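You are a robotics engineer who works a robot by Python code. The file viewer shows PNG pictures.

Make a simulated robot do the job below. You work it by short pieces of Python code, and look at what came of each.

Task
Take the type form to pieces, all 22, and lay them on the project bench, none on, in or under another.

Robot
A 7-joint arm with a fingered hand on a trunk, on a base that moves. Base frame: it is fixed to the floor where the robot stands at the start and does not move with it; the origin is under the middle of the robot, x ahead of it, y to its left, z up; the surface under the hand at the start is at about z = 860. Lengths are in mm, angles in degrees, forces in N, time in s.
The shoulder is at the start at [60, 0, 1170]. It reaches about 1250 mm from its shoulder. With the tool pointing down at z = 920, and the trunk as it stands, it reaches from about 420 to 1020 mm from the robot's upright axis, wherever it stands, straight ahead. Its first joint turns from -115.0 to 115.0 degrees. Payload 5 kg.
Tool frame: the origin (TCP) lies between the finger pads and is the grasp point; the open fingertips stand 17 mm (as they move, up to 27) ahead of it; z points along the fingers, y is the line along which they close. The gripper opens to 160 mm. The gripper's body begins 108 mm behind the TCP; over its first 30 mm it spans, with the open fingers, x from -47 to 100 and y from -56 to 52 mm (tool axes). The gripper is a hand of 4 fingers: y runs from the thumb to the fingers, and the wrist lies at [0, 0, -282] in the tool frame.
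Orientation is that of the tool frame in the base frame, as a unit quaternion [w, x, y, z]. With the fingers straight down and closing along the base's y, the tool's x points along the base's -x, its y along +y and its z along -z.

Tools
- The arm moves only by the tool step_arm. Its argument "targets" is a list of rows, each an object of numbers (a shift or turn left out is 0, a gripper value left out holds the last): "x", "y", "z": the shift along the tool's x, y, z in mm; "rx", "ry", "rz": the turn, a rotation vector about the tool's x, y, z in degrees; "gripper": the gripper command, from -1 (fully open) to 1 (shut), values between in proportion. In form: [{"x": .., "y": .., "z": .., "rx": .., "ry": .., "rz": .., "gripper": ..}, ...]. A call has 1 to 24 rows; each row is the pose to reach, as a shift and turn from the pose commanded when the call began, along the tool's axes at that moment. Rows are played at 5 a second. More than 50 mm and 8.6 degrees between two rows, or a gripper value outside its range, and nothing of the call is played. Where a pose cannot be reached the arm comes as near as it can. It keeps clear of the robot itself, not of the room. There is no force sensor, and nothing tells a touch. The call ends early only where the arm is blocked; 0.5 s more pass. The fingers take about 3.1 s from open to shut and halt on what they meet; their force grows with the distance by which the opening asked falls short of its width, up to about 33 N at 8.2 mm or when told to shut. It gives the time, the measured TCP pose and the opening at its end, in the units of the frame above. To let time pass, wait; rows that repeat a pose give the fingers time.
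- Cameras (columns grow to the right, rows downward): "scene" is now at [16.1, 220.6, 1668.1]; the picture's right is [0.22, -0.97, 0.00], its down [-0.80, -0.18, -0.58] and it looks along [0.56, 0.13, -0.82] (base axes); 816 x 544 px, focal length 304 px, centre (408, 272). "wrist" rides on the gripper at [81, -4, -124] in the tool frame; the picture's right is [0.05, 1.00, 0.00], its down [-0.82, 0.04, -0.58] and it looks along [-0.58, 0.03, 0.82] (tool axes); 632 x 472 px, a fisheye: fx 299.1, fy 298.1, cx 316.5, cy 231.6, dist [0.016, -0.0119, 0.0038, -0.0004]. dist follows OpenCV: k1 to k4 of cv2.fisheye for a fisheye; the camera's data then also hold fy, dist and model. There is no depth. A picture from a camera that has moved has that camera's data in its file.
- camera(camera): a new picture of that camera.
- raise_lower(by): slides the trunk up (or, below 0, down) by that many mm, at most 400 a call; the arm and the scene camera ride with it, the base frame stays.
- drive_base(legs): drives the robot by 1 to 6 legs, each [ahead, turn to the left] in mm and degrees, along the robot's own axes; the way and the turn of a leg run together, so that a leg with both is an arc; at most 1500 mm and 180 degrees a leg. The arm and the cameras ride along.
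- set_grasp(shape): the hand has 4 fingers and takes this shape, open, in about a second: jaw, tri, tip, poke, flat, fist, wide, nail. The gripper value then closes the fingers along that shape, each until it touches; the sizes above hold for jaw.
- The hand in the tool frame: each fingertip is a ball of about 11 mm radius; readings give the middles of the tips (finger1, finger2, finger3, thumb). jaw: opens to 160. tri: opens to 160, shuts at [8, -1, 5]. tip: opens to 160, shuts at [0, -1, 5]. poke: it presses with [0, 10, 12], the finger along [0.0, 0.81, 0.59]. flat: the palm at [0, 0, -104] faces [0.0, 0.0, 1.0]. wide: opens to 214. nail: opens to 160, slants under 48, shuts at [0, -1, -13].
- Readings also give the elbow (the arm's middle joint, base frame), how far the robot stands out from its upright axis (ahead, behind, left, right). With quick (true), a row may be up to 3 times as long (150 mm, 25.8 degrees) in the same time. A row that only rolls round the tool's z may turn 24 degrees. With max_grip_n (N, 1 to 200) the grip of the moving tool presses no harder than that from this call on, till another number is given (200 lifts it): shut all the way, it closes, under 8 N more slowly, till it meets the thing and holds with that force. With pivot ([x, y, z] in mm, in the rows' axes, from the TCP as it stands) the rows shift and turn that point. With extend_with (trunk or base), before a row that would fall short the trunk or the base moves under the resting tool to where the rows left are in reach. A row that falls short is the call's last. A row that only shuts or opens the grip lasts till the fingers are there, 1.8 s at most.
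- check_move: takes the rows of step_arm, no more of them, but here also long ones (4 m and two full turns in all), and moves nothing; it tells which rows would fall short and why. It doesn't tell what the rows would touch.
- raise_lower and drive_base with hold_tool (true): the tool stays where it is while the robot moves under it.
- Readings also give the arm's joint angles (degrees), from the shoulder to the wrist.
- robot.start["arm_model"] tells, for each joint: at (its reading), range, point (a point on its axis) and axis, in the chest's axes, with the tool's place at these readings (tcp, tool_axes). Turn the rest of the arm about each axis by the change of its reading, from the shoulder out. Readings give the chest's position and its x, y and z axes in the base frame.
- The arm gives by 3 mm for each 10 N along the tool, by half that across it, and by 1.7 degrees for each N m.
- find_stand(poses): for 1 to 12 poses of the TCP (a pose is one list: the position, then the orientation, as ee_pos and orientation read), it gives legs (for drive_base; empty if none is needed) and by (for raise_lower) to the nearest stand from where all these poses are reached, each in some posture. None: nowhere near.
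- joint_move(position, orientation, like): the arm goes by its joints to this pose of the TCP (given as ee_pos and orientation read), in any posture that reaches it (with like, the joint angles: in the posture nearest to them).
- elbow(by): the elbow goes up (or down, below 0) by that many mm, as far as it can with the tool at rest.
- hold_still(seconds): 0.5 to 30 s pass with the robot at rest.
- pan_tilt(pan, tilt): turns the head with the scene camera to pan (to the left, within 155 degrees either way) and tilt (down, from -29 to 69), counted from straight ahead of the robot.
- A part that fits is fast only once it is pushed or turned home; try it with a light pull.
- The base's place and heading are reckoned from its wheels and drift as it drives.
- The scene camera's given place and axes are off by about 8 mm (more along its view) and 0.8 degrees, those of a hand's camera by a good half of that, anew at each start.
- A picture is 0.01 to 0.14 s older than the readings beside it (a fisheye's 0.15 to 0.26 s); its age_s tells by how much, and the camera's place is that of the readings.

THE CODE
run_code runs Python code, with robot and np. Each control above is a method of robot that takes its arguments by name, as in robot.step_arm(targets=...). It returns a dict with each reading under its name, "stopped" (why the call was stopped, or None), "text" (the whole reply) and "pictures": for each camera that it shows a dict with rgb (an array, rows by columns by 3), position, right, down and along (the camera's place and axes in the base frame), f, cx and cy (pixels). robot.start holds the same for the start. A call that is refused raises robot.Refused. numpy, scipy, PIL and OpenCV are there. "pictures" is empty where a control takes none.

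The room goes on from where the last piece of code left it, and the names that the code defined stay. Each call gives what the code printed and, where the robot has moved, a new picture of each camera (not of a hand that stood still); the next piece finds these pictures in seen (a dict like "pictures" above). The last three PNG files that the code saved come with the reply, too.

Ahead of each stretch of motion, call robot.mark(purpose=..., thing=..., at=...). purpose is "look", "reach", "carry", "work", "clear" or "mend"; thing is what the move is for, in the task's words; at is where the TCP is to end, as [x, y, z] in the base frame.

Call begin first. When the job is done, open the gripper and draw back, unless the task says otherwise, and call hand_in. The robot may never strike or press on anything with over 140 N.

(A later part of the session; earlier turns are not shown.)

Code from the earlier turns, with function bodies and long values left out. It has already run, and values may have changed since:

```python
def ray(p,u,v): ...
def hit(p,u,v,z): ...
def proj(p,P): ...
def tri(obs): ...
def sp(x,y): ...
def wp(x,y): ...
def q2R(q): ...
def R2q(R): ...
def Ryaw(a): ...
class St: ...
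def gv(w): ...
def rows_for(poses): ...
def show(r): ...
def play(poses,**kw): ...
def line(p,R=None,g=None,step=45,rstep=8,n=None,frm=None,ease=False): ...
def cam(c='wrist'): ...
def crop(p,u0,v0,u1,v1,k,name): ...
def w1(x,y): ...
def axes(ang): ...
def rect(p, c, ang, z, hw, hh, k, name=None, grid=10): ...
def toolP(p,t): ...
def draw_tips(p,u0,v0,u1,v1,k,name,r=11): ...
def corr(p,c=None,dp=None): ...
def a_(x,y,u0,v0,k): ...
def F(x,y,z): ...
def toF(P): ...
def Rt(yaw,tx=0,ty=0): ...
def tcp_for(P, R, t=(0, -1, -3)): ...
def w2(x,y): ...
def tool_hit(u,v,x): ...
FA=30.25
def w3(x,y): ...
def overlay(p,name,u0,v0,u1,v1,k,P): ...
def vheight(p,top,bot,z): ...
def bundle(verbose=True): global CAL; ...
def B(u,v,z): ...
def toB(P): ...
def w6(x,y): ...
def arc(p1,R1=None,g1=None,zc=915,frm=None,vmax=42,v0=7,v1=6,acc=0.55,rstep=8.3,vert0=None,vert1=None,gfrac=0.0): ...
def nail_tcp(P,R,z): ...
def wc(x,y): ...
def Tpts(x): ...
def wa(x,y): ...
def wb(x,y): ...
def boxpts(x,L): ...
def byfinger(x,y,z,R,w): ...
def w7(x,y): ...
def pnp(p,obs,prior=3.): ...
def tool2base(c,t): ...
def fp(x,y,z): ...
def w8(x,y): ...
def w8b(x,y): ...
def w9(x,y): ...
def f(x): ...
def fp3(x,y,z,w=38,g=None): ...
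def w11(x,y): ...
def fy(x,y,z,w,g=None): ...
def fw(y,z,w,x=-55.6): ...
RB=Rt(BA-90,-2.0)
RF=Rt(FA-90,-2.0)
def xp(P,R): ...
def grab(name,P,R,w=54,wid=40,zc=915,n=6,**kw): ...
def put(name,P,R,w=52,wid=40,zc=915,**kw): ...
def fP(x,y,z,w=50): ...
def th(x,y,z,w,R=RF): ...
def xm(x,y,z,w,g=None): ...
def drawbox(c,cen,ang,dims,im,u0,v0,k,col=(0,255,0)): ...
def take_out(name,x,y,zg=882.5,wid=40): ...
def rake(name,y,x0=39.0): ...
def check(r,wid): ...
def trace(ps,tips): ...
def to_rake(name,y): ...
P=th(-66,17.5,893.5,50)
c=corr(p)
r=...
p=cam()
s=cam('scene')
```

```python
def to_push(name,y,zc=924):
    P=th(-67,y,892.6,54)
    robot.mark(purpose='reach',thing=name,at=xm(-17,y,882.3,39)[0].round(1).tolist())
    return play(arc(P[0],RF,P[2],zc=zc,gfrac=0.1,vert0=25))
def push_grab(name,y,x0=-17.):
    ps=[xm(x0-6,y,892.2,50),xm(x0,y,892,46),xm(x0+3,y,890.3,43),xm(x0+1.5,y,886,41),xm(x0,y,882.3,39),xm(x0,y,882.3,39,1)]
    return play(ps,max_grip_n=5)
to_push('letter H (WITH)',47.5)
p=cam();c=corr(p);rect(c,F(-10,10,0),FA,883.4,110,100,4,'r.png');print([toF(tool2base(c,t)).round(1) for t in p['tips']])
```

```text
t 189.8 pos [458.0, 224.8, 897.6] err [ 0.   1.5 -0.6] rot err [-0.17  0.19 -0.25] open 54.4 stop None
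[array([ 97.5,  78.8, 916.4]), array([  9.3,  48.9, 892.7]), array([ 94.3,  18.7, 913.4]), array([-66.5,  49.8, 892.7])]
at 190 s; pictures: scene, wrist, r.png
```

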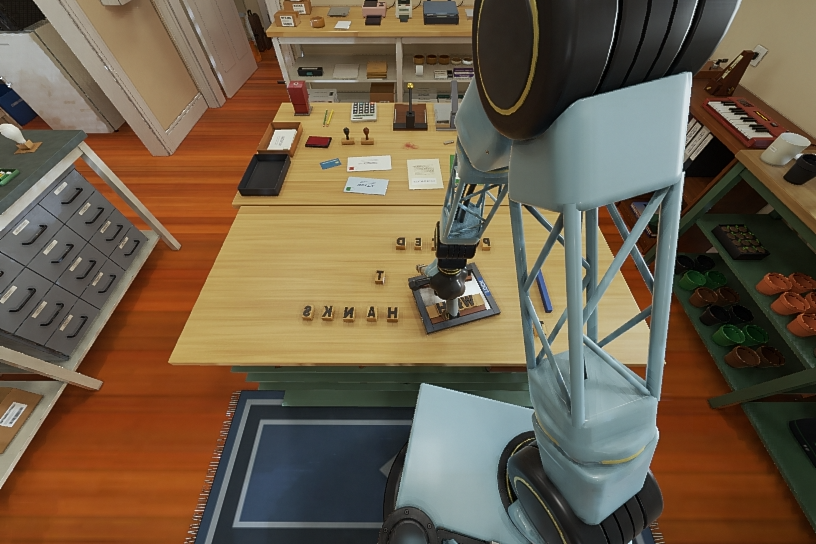

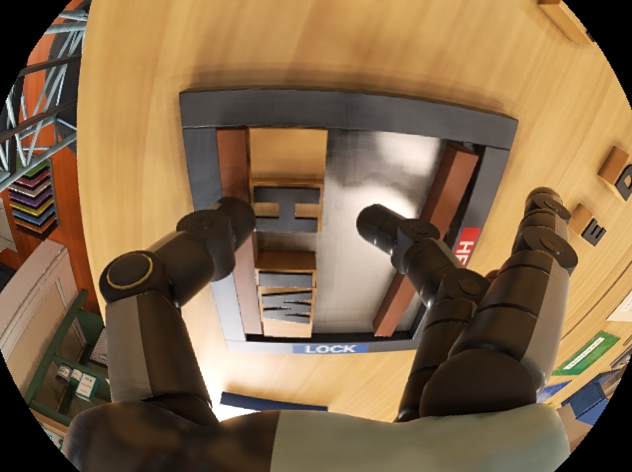

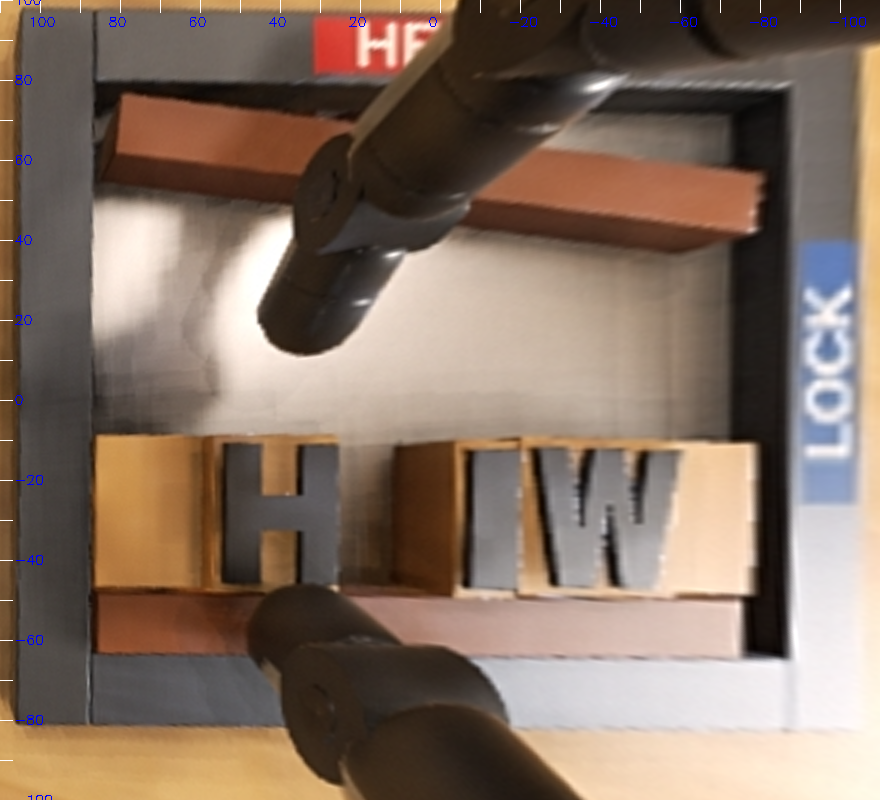

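```python
r=push_grab('letter H (WITH)',48.5);check(r,40)
put('letter H (WITH)',B(600,362,880),RB,w=54,wid=40,zc=926,vert0=22)
p=cam();crop(p,170,100,470,360,3,'w.png')
to_push('letter W (WITH)',-31.3)
p=cam();c=corr(p);rect(c,F(-10,-10,0),FA,883.4,110,100,4,'r.png');print([toF(tool2base(c,t)).round(1) for t in p['tips']])
```

```text
t 191.8 pos [467.7, 231.5, 887.3] err [ 0.1  1.4 -0.2] rot err [-0.17  0.19 -0.25] open 37.4 stop None
  gap 37.2
t 194.7 pos [507.2, 485.8, 886.0] err [0.  1.  0.8] rot err [ 0.03 -0.03 -0.15] open 37.8 stop None
  gap 37.2
t 196.4 pos [507.1, 486.1, 885.9] err [-0.1  1.3  0.7] rot err [0.1  0.05 0.1 ] open 53.5 stop None
t 199.4 pos [497.8, 155.7, 898.3] err [0.1 0.4 0.1] rot err [-0.12  0.29  0.01] open 53.8 stop None
[array([9.800e+01, 6.000e-01, 9.171e+02]), array([ 11.1, -30. , 892.7]), array([ 96.1, -59.6, 913.7]), array([-64.8, -30.1, 892.8])]
at 199 s; pictures: scene, wrist, w.png, r.png
```

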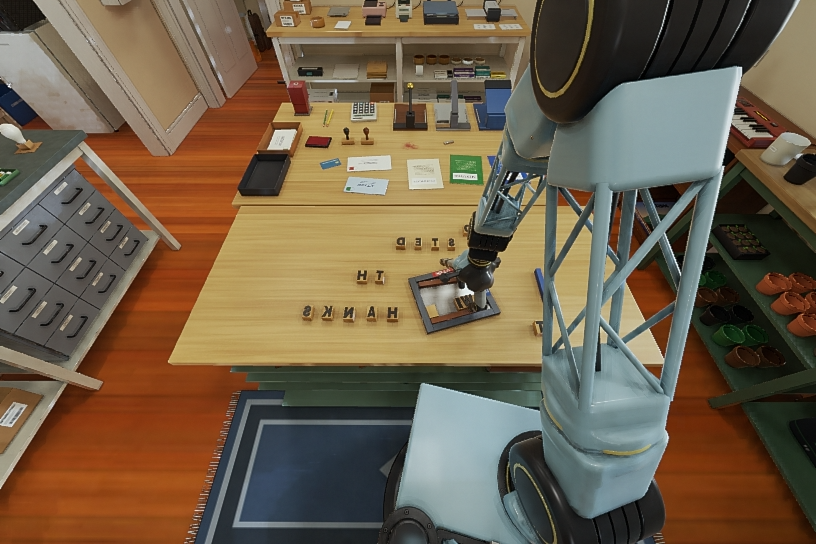

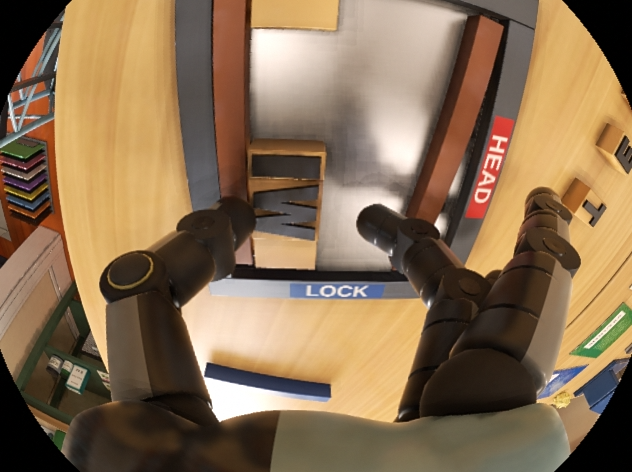

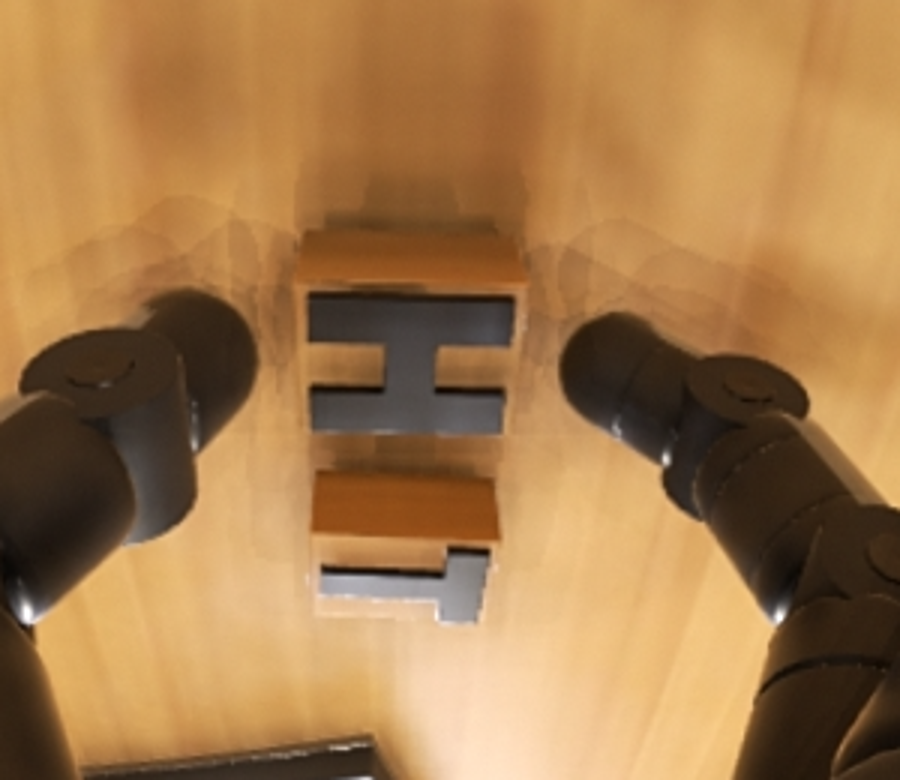

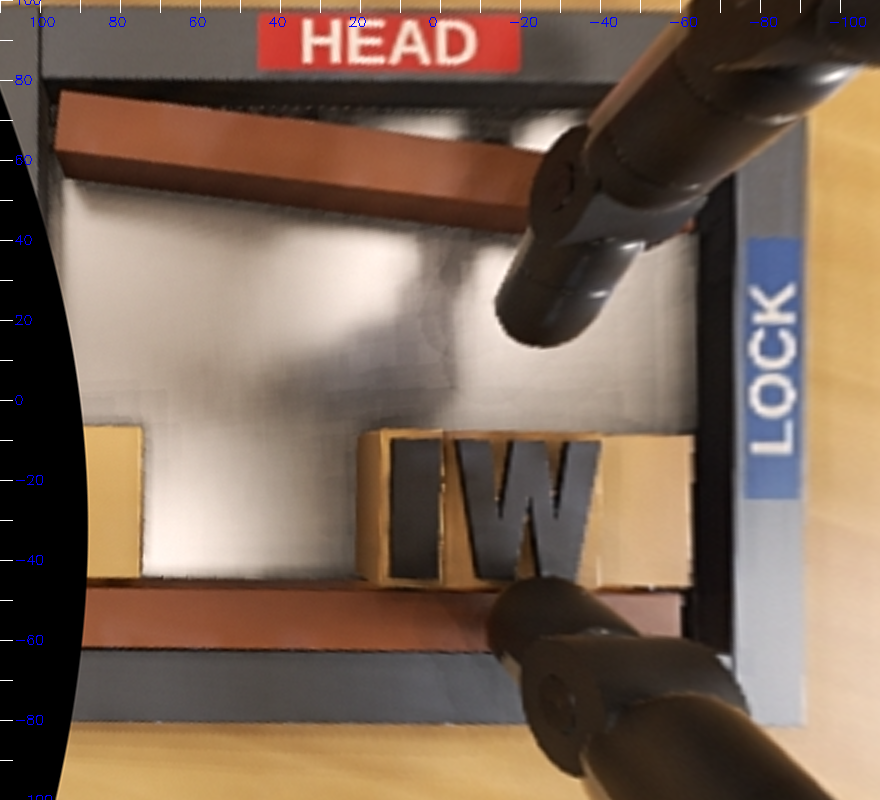

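```python
r=push_grab('letter W (WITH)',-31.8);check(r,40)
put('letter W (WITH)',B(600,424,880),RB,w=54,wid=40,zc=928,vert0=25)
p=cam();crop(p,170,100,470,360,3,'w.png')
to_push('letter I (WITH)',-4)
p=cam();c=corr(p);rect(c,F(-10,0,0),FA,883.4,110,100,4,'r.png');print([toF(tool2base(c,t)).round(1) for t in p['tips']])
```

```text
t 201.1 pos [507.4, 162.5, 888.2] err [-0.6  1.8  0.7] rot err [-0.17  0.19  0.1 ] open 37.7 stop None
  gap 36.2
t 204.6 pos [494.5, 545.8, 885.2] err [ 0.9  0.5 -0. ] rot err [0.17 0.14 0.11] open 37.8 stop None
  gap 35.9
t 206.3 pos [494.4, 545.9, 885.2] err [ 0.8  0.6 -0. ] rot err [0.17 0.14 0.11] open 52.7 stop None
t 209.5 pos [483.7, 179.3, 899.6] err [-0.2  0.4  1.4] rot err [0.08 0.18 0.01] open 53.0 stop None
[array([ 94.3,  26.7, 916.7]), array([ 10.8,  -3.2, 893.3]), array([ 94.8, -34.1, 916.1]), array([-66.2,  -4. , 894. ])]
at 210 s; pictures: scene, wrist, w.png, r.png
```

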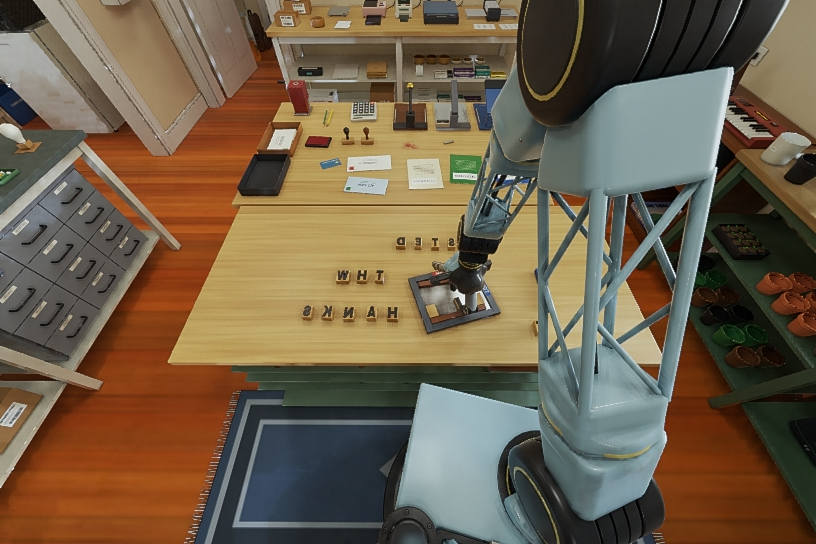

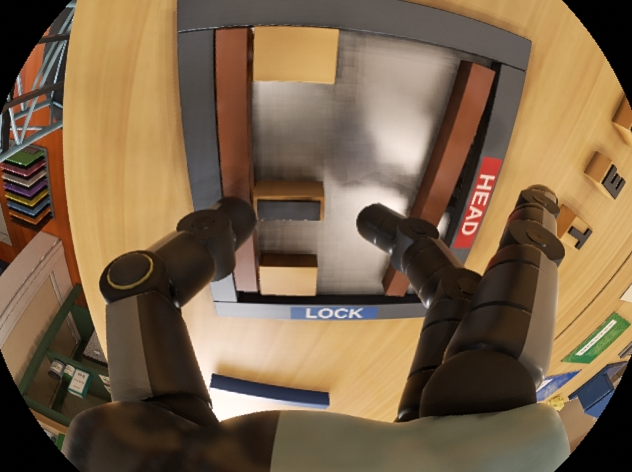

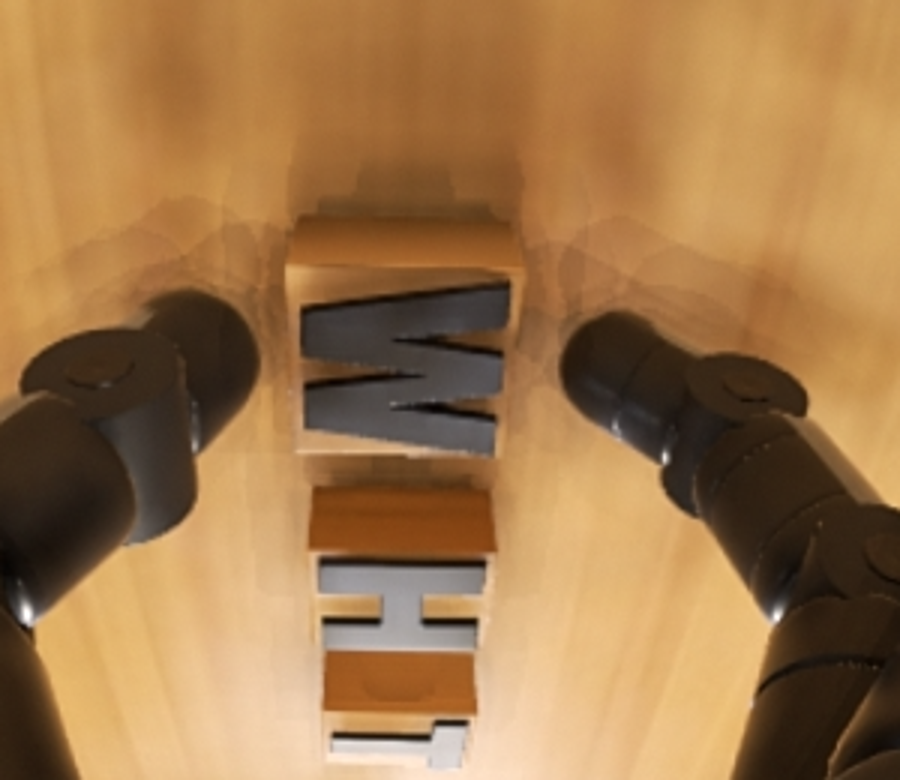

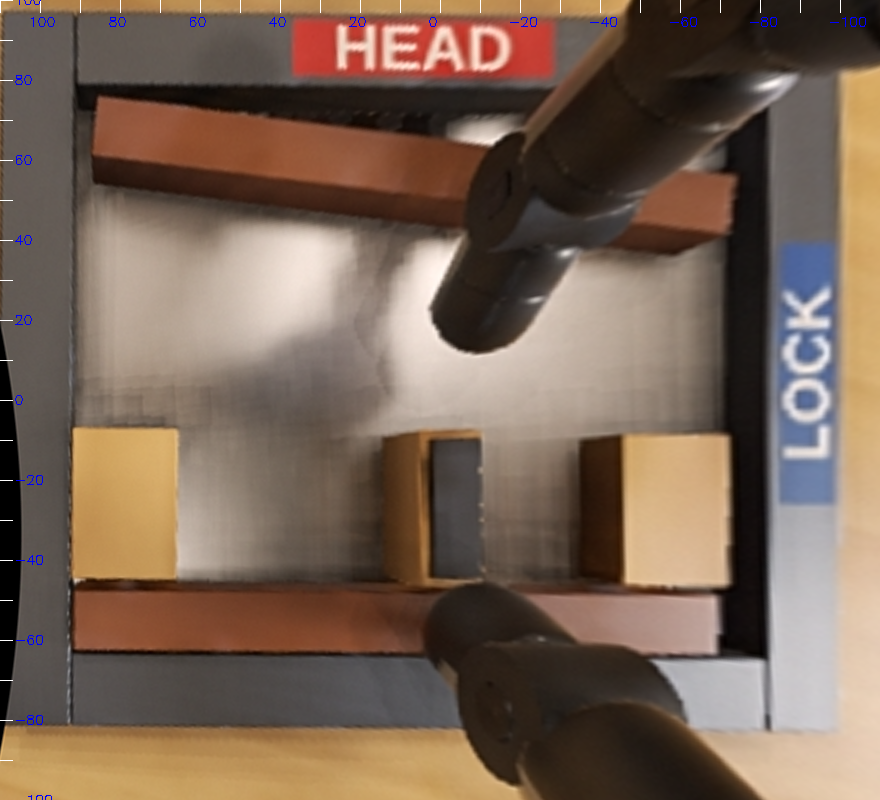

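```python
Wm=c;rect(c,F(0,0,0),FA,878.2,110,95,5,'r.png')
r=push_grab('letter I (WITH)',-3.3);check(r,40)
put('letter I (WITH)',B(595,260,880),RB,w=54,wid=40,zc=922,vert0=22)
p=cam();crop(p,170,100,470,360,3,'w.png')
```

```text
t 211.6 pos [493.0, 186.8, 888.3] err [-0.7  1.5  0.8] rot err [0.03 0.08 0.01] open 35.2 stop None
  gap 34.7
t 214.0 pos [525.5, 386.1, 885.8] err [0.9 1.9 0.6] rot err [-0.2  -0.14 -0.06] open 34.5 stop None
  gap 34.7
t 215.7 pos [525.6, 385.8, 886.0] err [1.  1.6 0.8] rot err [-0.2  -0.14 -0.06] open 54.0 stop None
at 216 s; pictures: scene, wrist, r.png, w.png
```

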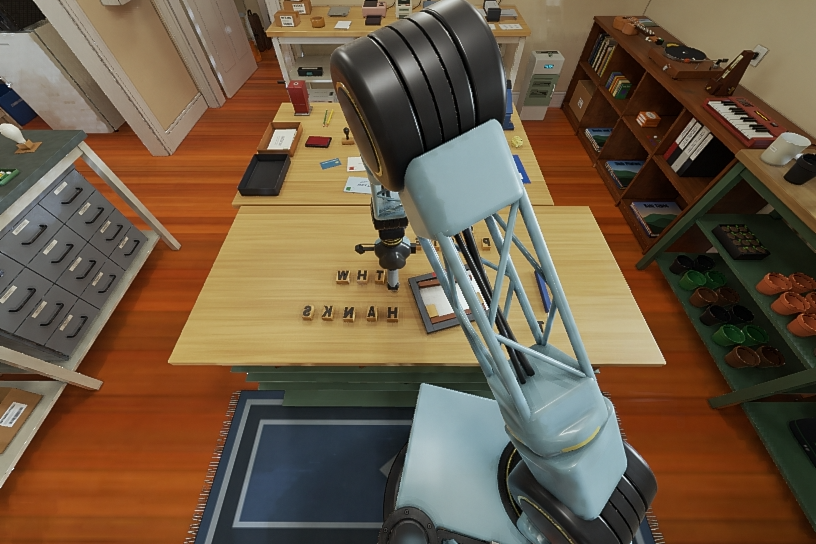

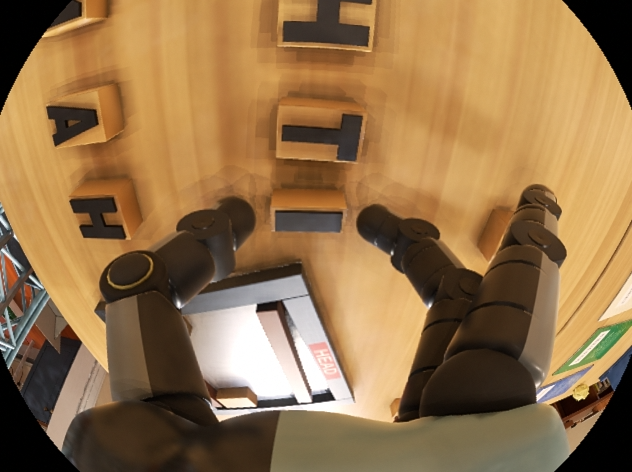

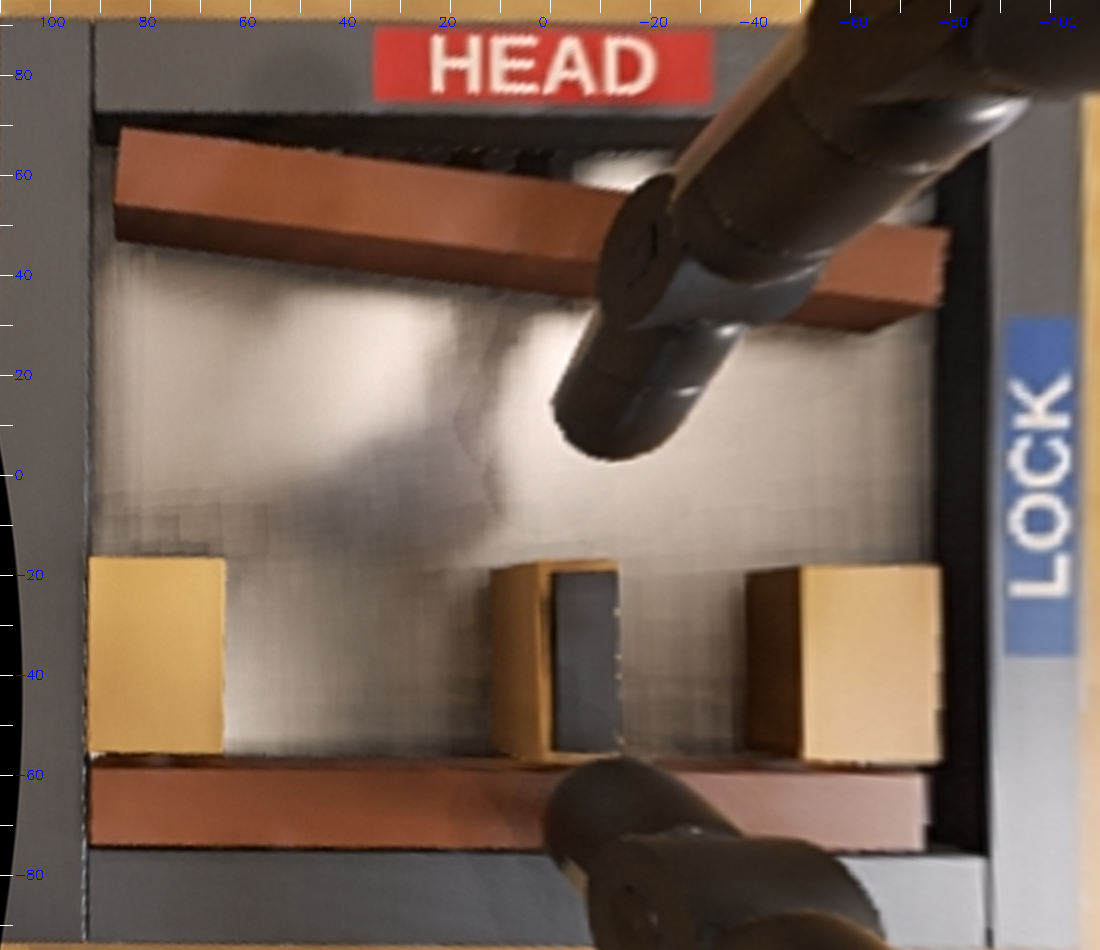

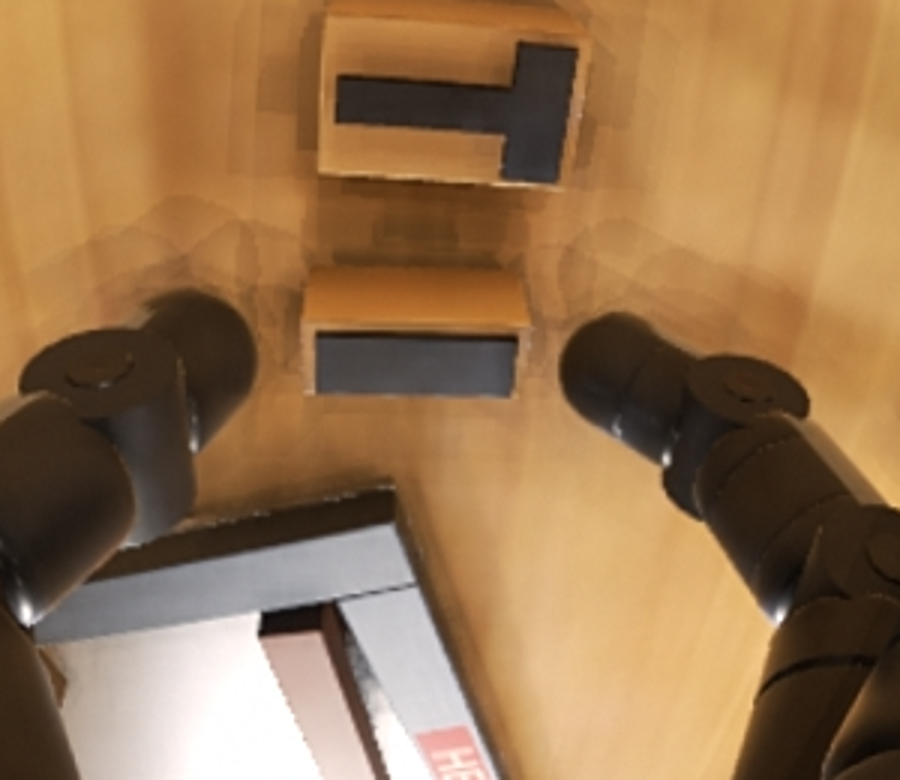

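```python
R2=Rt(FA-97,-2);n2=axes(FA-7)[0]
def rg(sf,z,w,g=None,C=F(52.4,2.6,0),n=n2,R=R2,by='f'):
    s=sf-(w/2+11.2) if by=='f' else sf
    return (xp(C+s*n+[0,0,z],R),R,gv(w) if g is None else g)
P=rg(18,889.3,34)
robot.mark(purpose='reach',thing='upper reglet',at=rg(-9,877.2,19,by='m')[0].round(1).tolist())
r=play(arc(P[0],R2,P[2],zc=920,gfrac=0.25,vert0=25))
p=cam();c=corr(p);rect(c,F(20,0,0),FA,878.2,110,85,5,'r.png');print([toF(tool2base(c,t)).round(1) for t in p['tips']])
```

```text
t 218.0 pos [541.9, 221.9, 896.1] err [0.5 0.6 1.6] rot err [-0.08 -0.   -0.15] open 33.6 stop None
[array([169.2,  17. , 910.7]), array([7.060e+01, 1.000e-01, 8.888e+02]), array([161.2, -41.9, 910.5]), array([ 16.1,   7. , 888.4])]
at 218 s; pictures: scene, wrist, r.png
```

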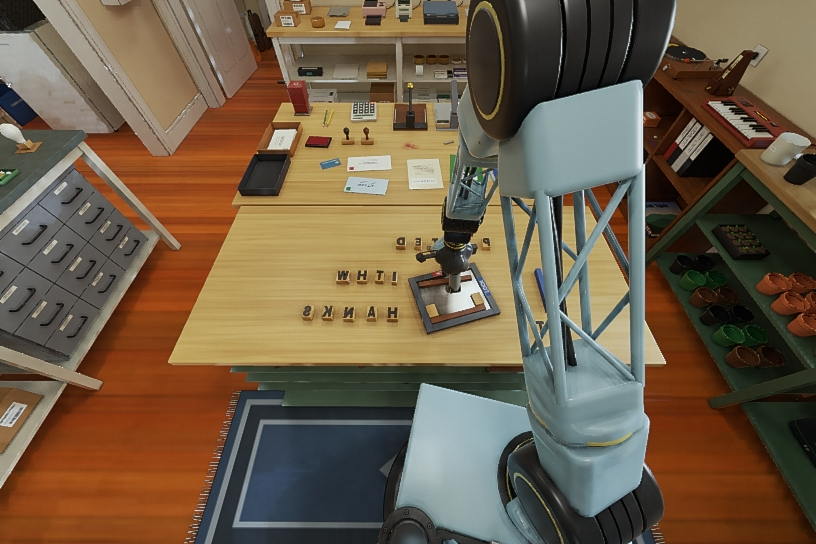

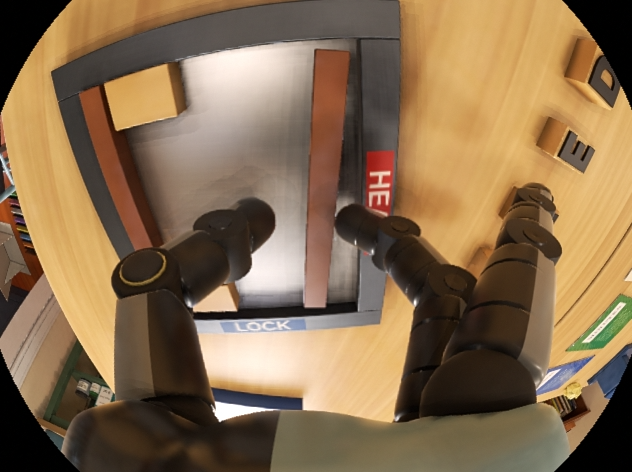

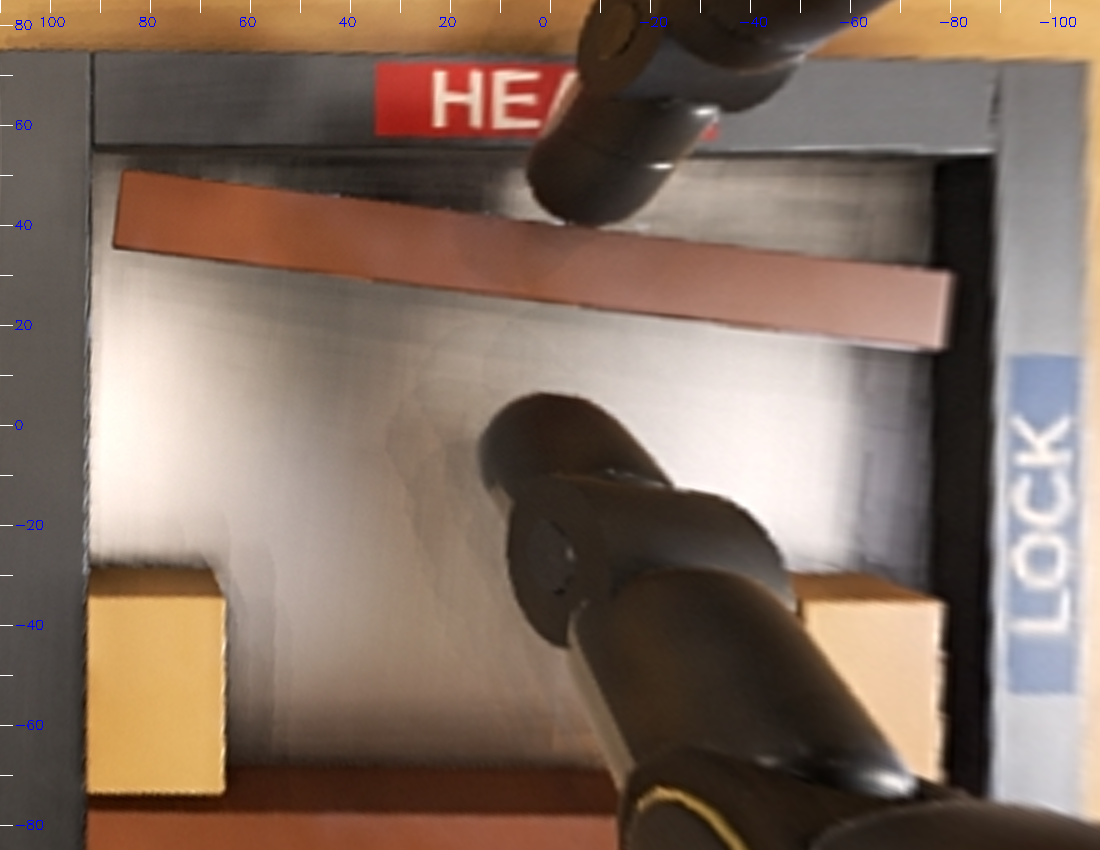

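```python
C2=F(52.4,3.3,0)
ps=[rg(12,887,31,C=C2),rg(6,886.3,28,C=C2),rg(8.5,882,23,C=C2),rg(-9,877.2,18,C=C2,by='m'),rg(-9,877.2,18,1,C=C2,by='m')]
r=play(ps,max_grip_n=6);check(r,16)
robot.mark(purpose='carry',thing='upper reglet',at=xp(B(790,-190,874.6),RB).round(1).tolist())
r=play([rg(-9,z,18,1,C=C2,by='m') for z in (882,890,900)]);check(r,16)
p=cam();c=corr(p);print([toF(tool2base(c,t)).round(1) for t in p['tips']]);rect(c,F(20,0,0),FA,901,110,85,5,'r.png')
```

```text
t 219.9 pos [543.9, 224.4, 883.4] err [1.8 2.1 1. ] rot err [-0.04 -0.16 -0.25] open 18.3 stop None
  gap 13.5
t 220.9 pos [541.9, 223.4, 905.3] err [-0.2  1.1  0.1] rot err [-0.04 -0.16 -0.25] open 17.2 stop None
  gap 13.1
[array([144.2,  24. , 904. ]), array([ 60.9,   4.1, 901.3]), array([136.2, -35.9, 903.9]), array([ 26. ,   7.7, 901.3])]
at 221 s; pictures: scene, wrist, r.png
```

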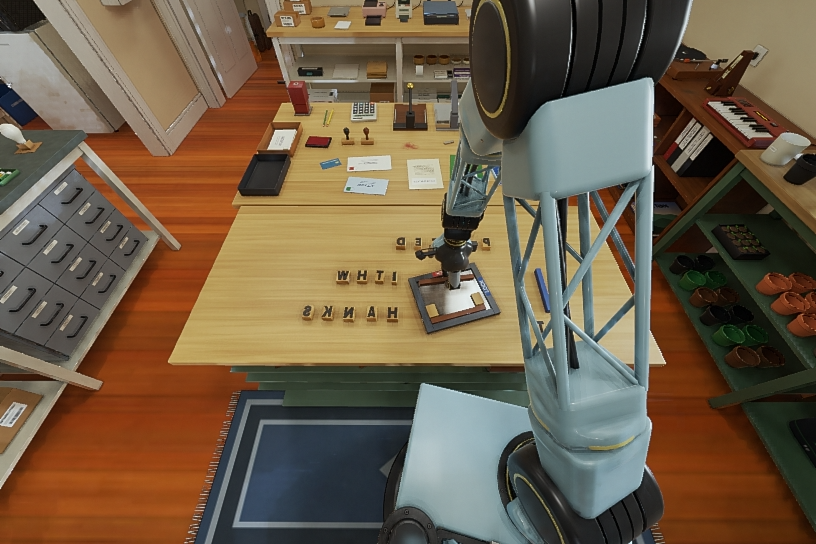

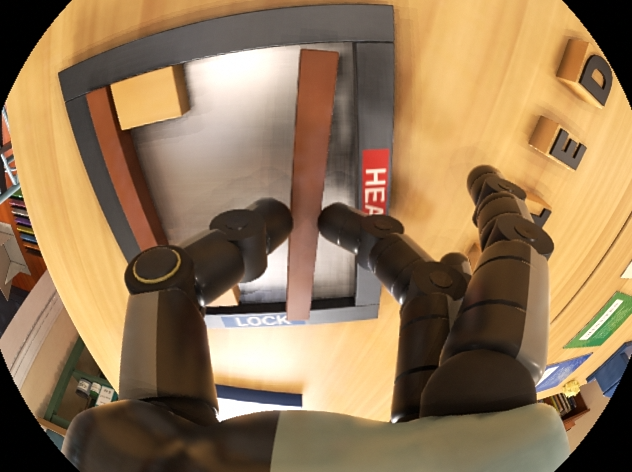

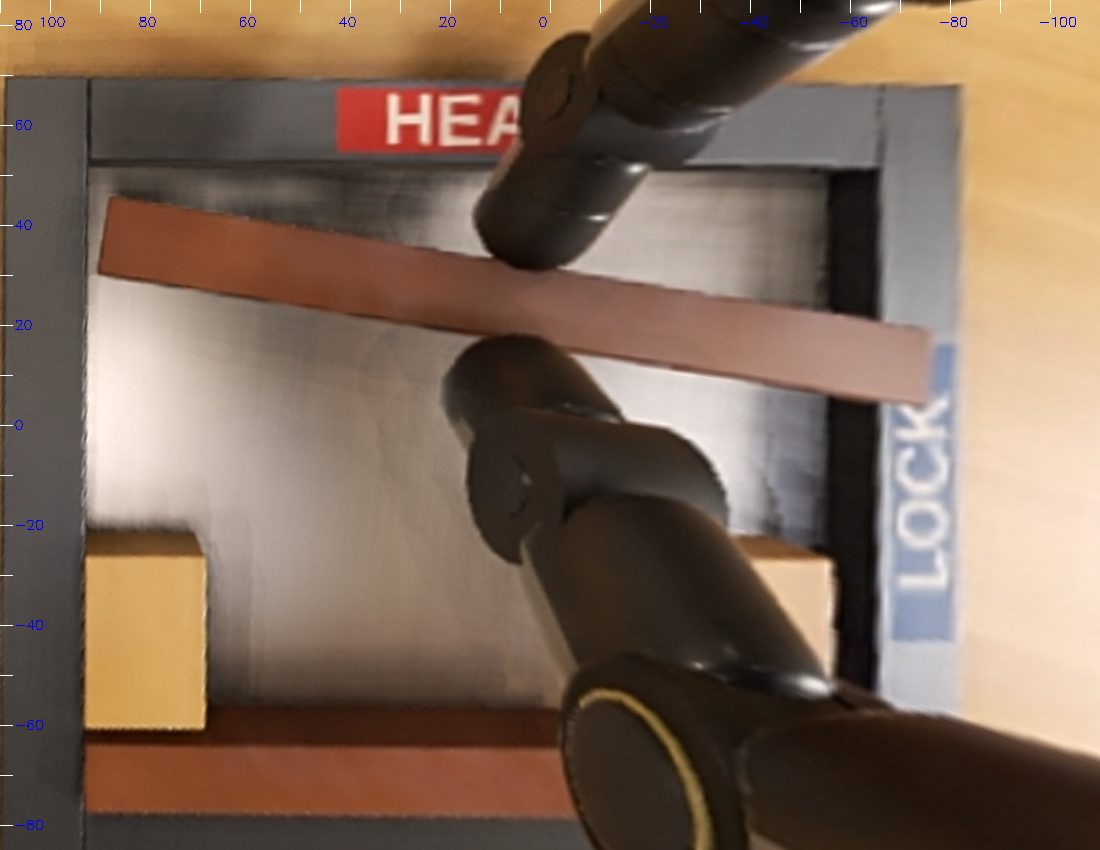

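```python
put('upper reglet',B(790,-190,874.6),RB,w=32,wid=16,zc=925,vmax=38)
p=cam();crop(p,120,20,520,420,2.5,'w.png')
P=th(-86,7.5,889.3,36)
robot.mark(purpose='reach',thing='lower reglet',at=xm(-42,7.5,877.2,18)[0].round(1).tolist())
r=play(arc(P[0],RF,P[2],zc=920,gfrac=0.15,vert0=25))
p=cam();c=corr(p);rect(c,F(-20,0,0),FA,878.2,110,85,5,'r.png');print([toF(tool2base(c,t)).round(1) for t in p['tips']])
```

```text
t 224.4 pos [814.5, -12.6, 879.8] err [ 1.1 -0.4 -0. ] rot err [ 0.27 -0.09  0.27] open 17.6 stop None
  gap 13.7
t 226.1 pos [814.7, -12.5, 879.6] err [ 1.3 -0.3 -0.2] rot err [ 0.2  -0.18  0.27] open 32.9 stop None
t 229.5 pos [456.0, 176.5, 896.4] err [2.  1.8 1.8] rot err [-0.17  0.19 -0.25] open 37.8 stop None
[array([ 67.3,  38.3, 914. ]), array([-27.3,   8.8, 890.2]), array([ 66.7, -22.2, 914.5]), array([-87.8,   9. , 890.4])]
at 230 s; pictures: scene, wrist, w.png, r.png
```

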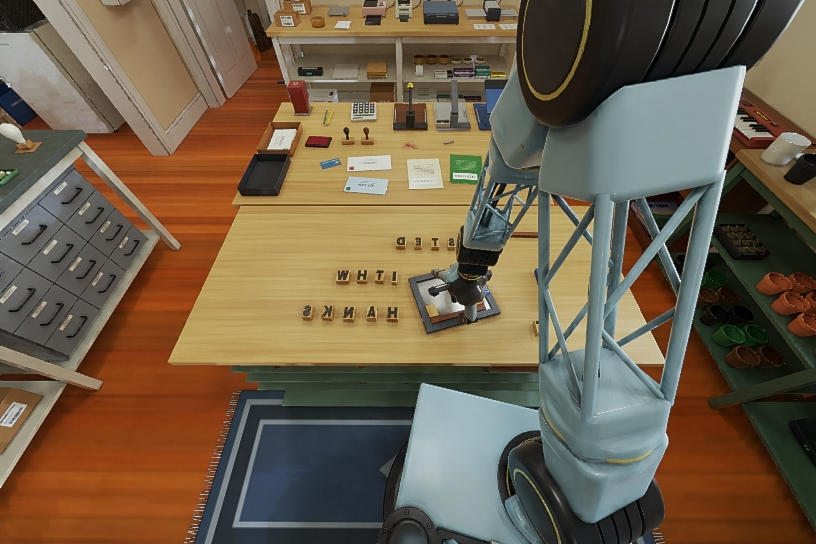

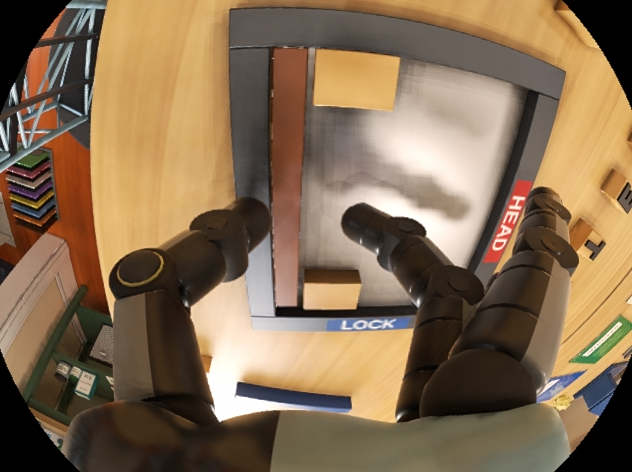

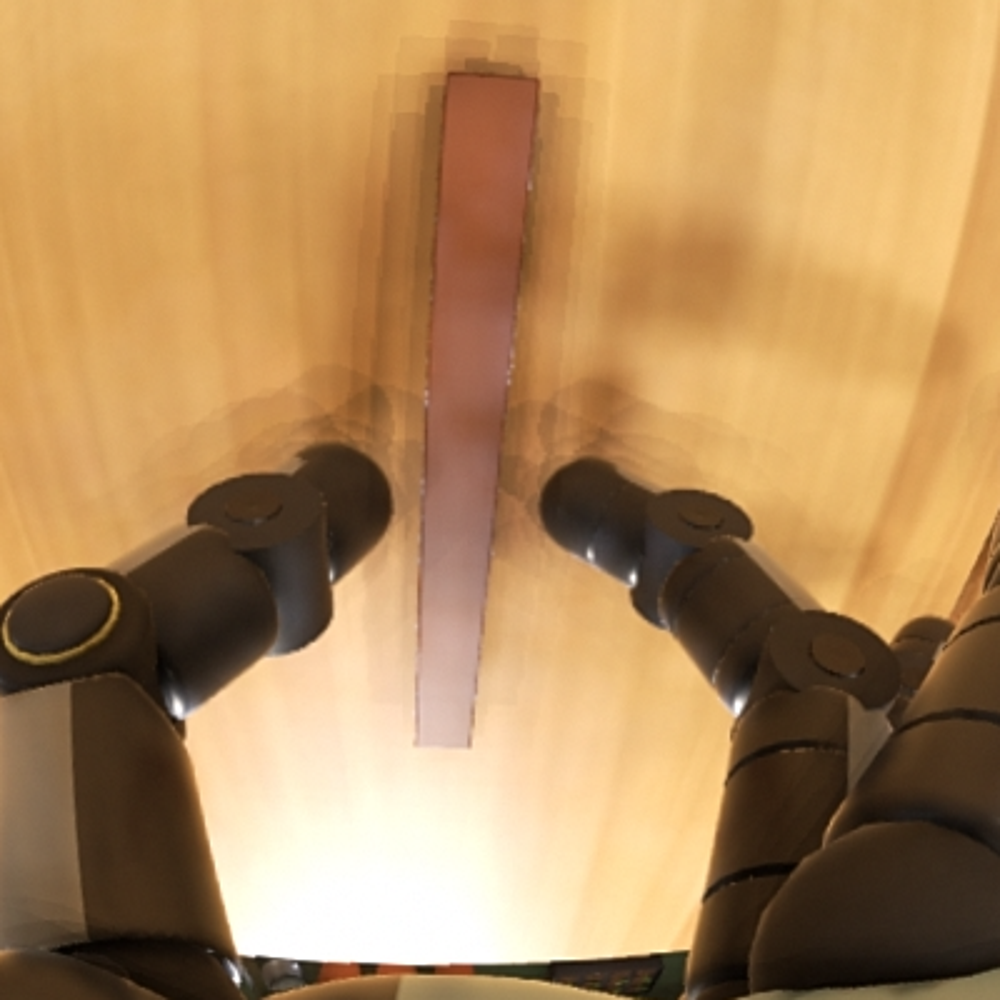

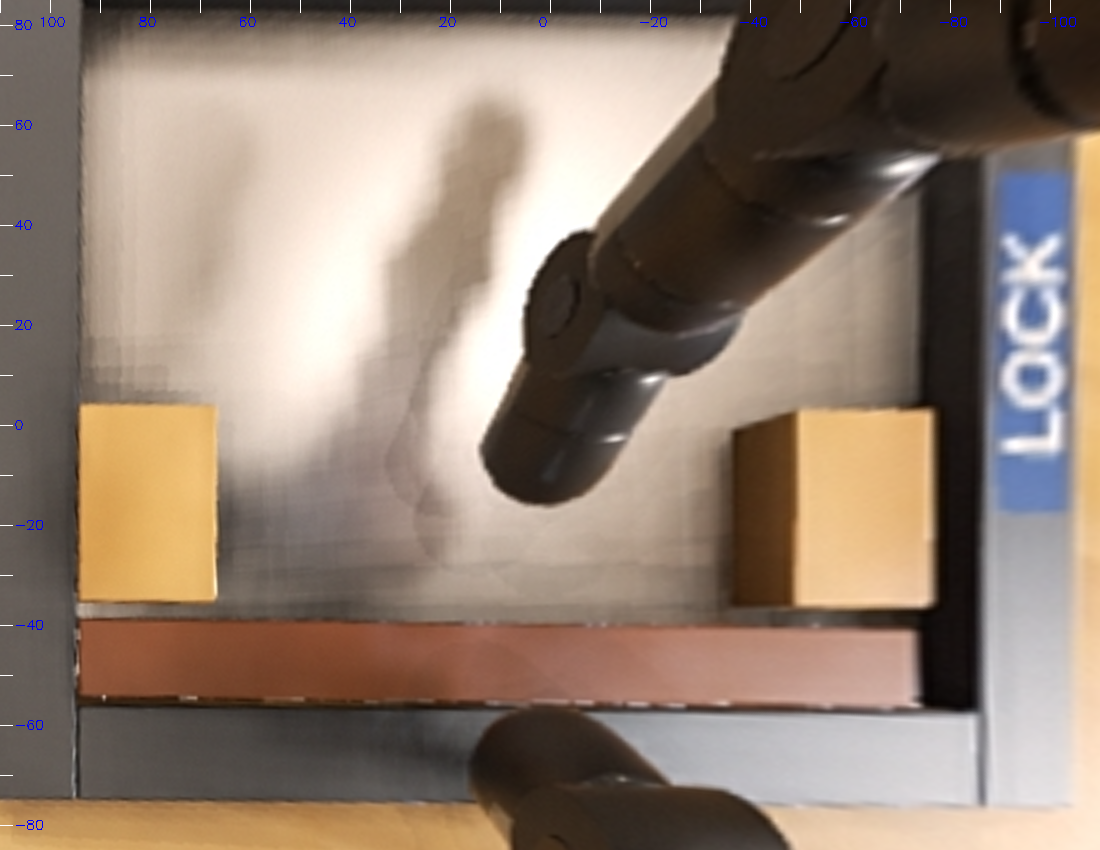

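```python
robot.mark(purpose='work',thing='lower reglet and quads',at=th(-55,8.8,886,30)[0].round(1).tolist())
r=play([th(-81,8.8,888,36),th(-74,8.8,887.8,34),th(-65,8.8,886.5,32),th(-55,8.8,886,30)])
p=cam();c=corr(p);rect(c,F(-20,0,0),FA,878.2,110,85,5,'r.png');print([toF(tool2base(c,t)).round(1) for t in p['tips']])
```

```text
t 230.8 pos [476.0, 189.7, 893.6] err [-1.5 -0.2  2.4] rot err [-0.37  0.31 -0.1 ] open 27.1 stop None
[array([ 80.4,  39.3, 898.8]), array([ -9.8,   9.2, 890.4]), array([ 80.6, -21.3, 898.5]), array([-52. ,   9.5, 889.2])]
at 231 s; pictures: scene, wrist, r.png
```

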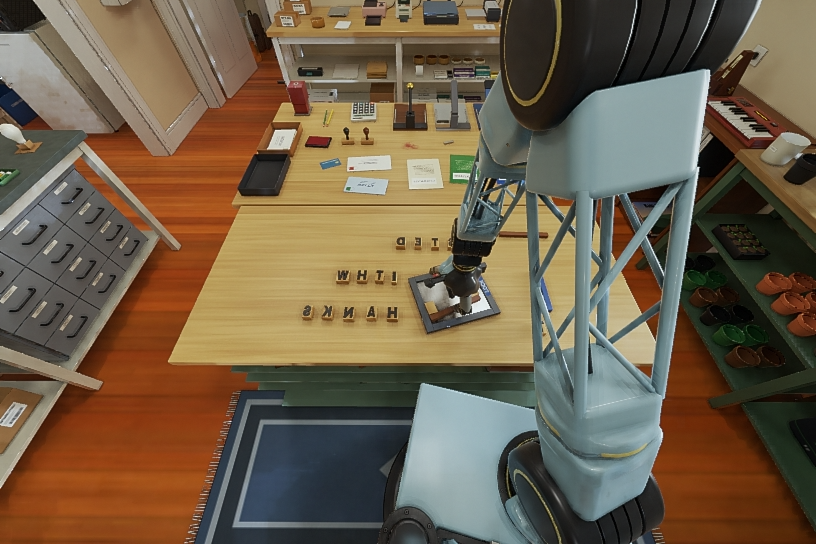

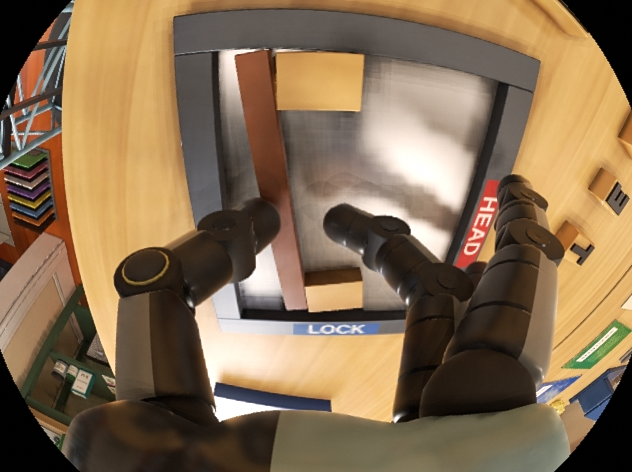

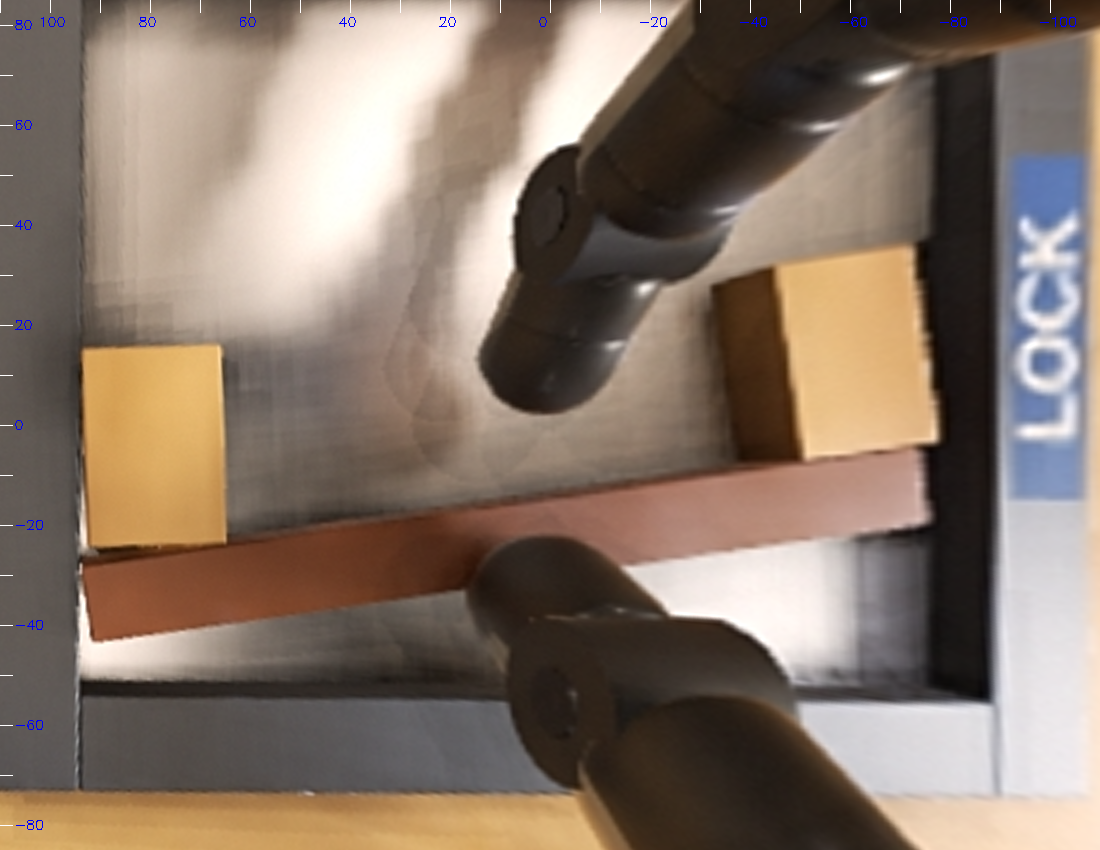

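```python
R1=Rt(FA-90+7.8,-2);n1=axes(FA+7.8)[0];C1=F(-43,8.5,0)
def r1(s,z,w,g=None,R=R1): return rg(s,z,w,g,C=C1,n=n1,R=R,by='m')
robot.mark(purpose='reach',thing='lower reglet',at=r1(0,877.2,21)[0].round(1).tolist())
Rh=Rt(FA-90+3,-2)
r=play([r1(12,892,26,R=Rh),r1(2,892,21),r1(0,886,21),r1(0,881,21),r1(0,877.2,21),r1(0,877.2,21,1)],max_grip_n=6);check(r,16)
robot.mark(purpose='carry',thing='lower reglet',at=xp(B(725,-190,874.6),RB).round(1).tolist())
r=play([r1(0,z,21,1) for z in (882,890,900)]);check(r,16)
p=cam();c=corr(p);print([toF(tool2base(c,t)).round(1) for t in p['tips']]);rect(c,F(-20,0,0),FA,878.2,110,85,5,'r.png');Wq=c
```

```text
t 233.4 pos [465.9, 182.6, 883.2] err [0.7 0.  0.8] rot err [-0.04  0.1  -0.1 ] open 14.2 stop None
  gap 13.4
t 234.5 pos [464.7, 182.9, 906.8] err [-0.5  0.3  1.6] rot err [0.06 0.05 0.  ] open 14.3 stop None
  gap 13.4
[array([ 51.7,  53.5, 905.5]), array([-25.9,  13.2, 899.3]), array([ 58.5,  -6.3, 903.3]), array([-61. ,   8. , 900.4])]
at 235 s; pictures: scene, wrist, r.png
```

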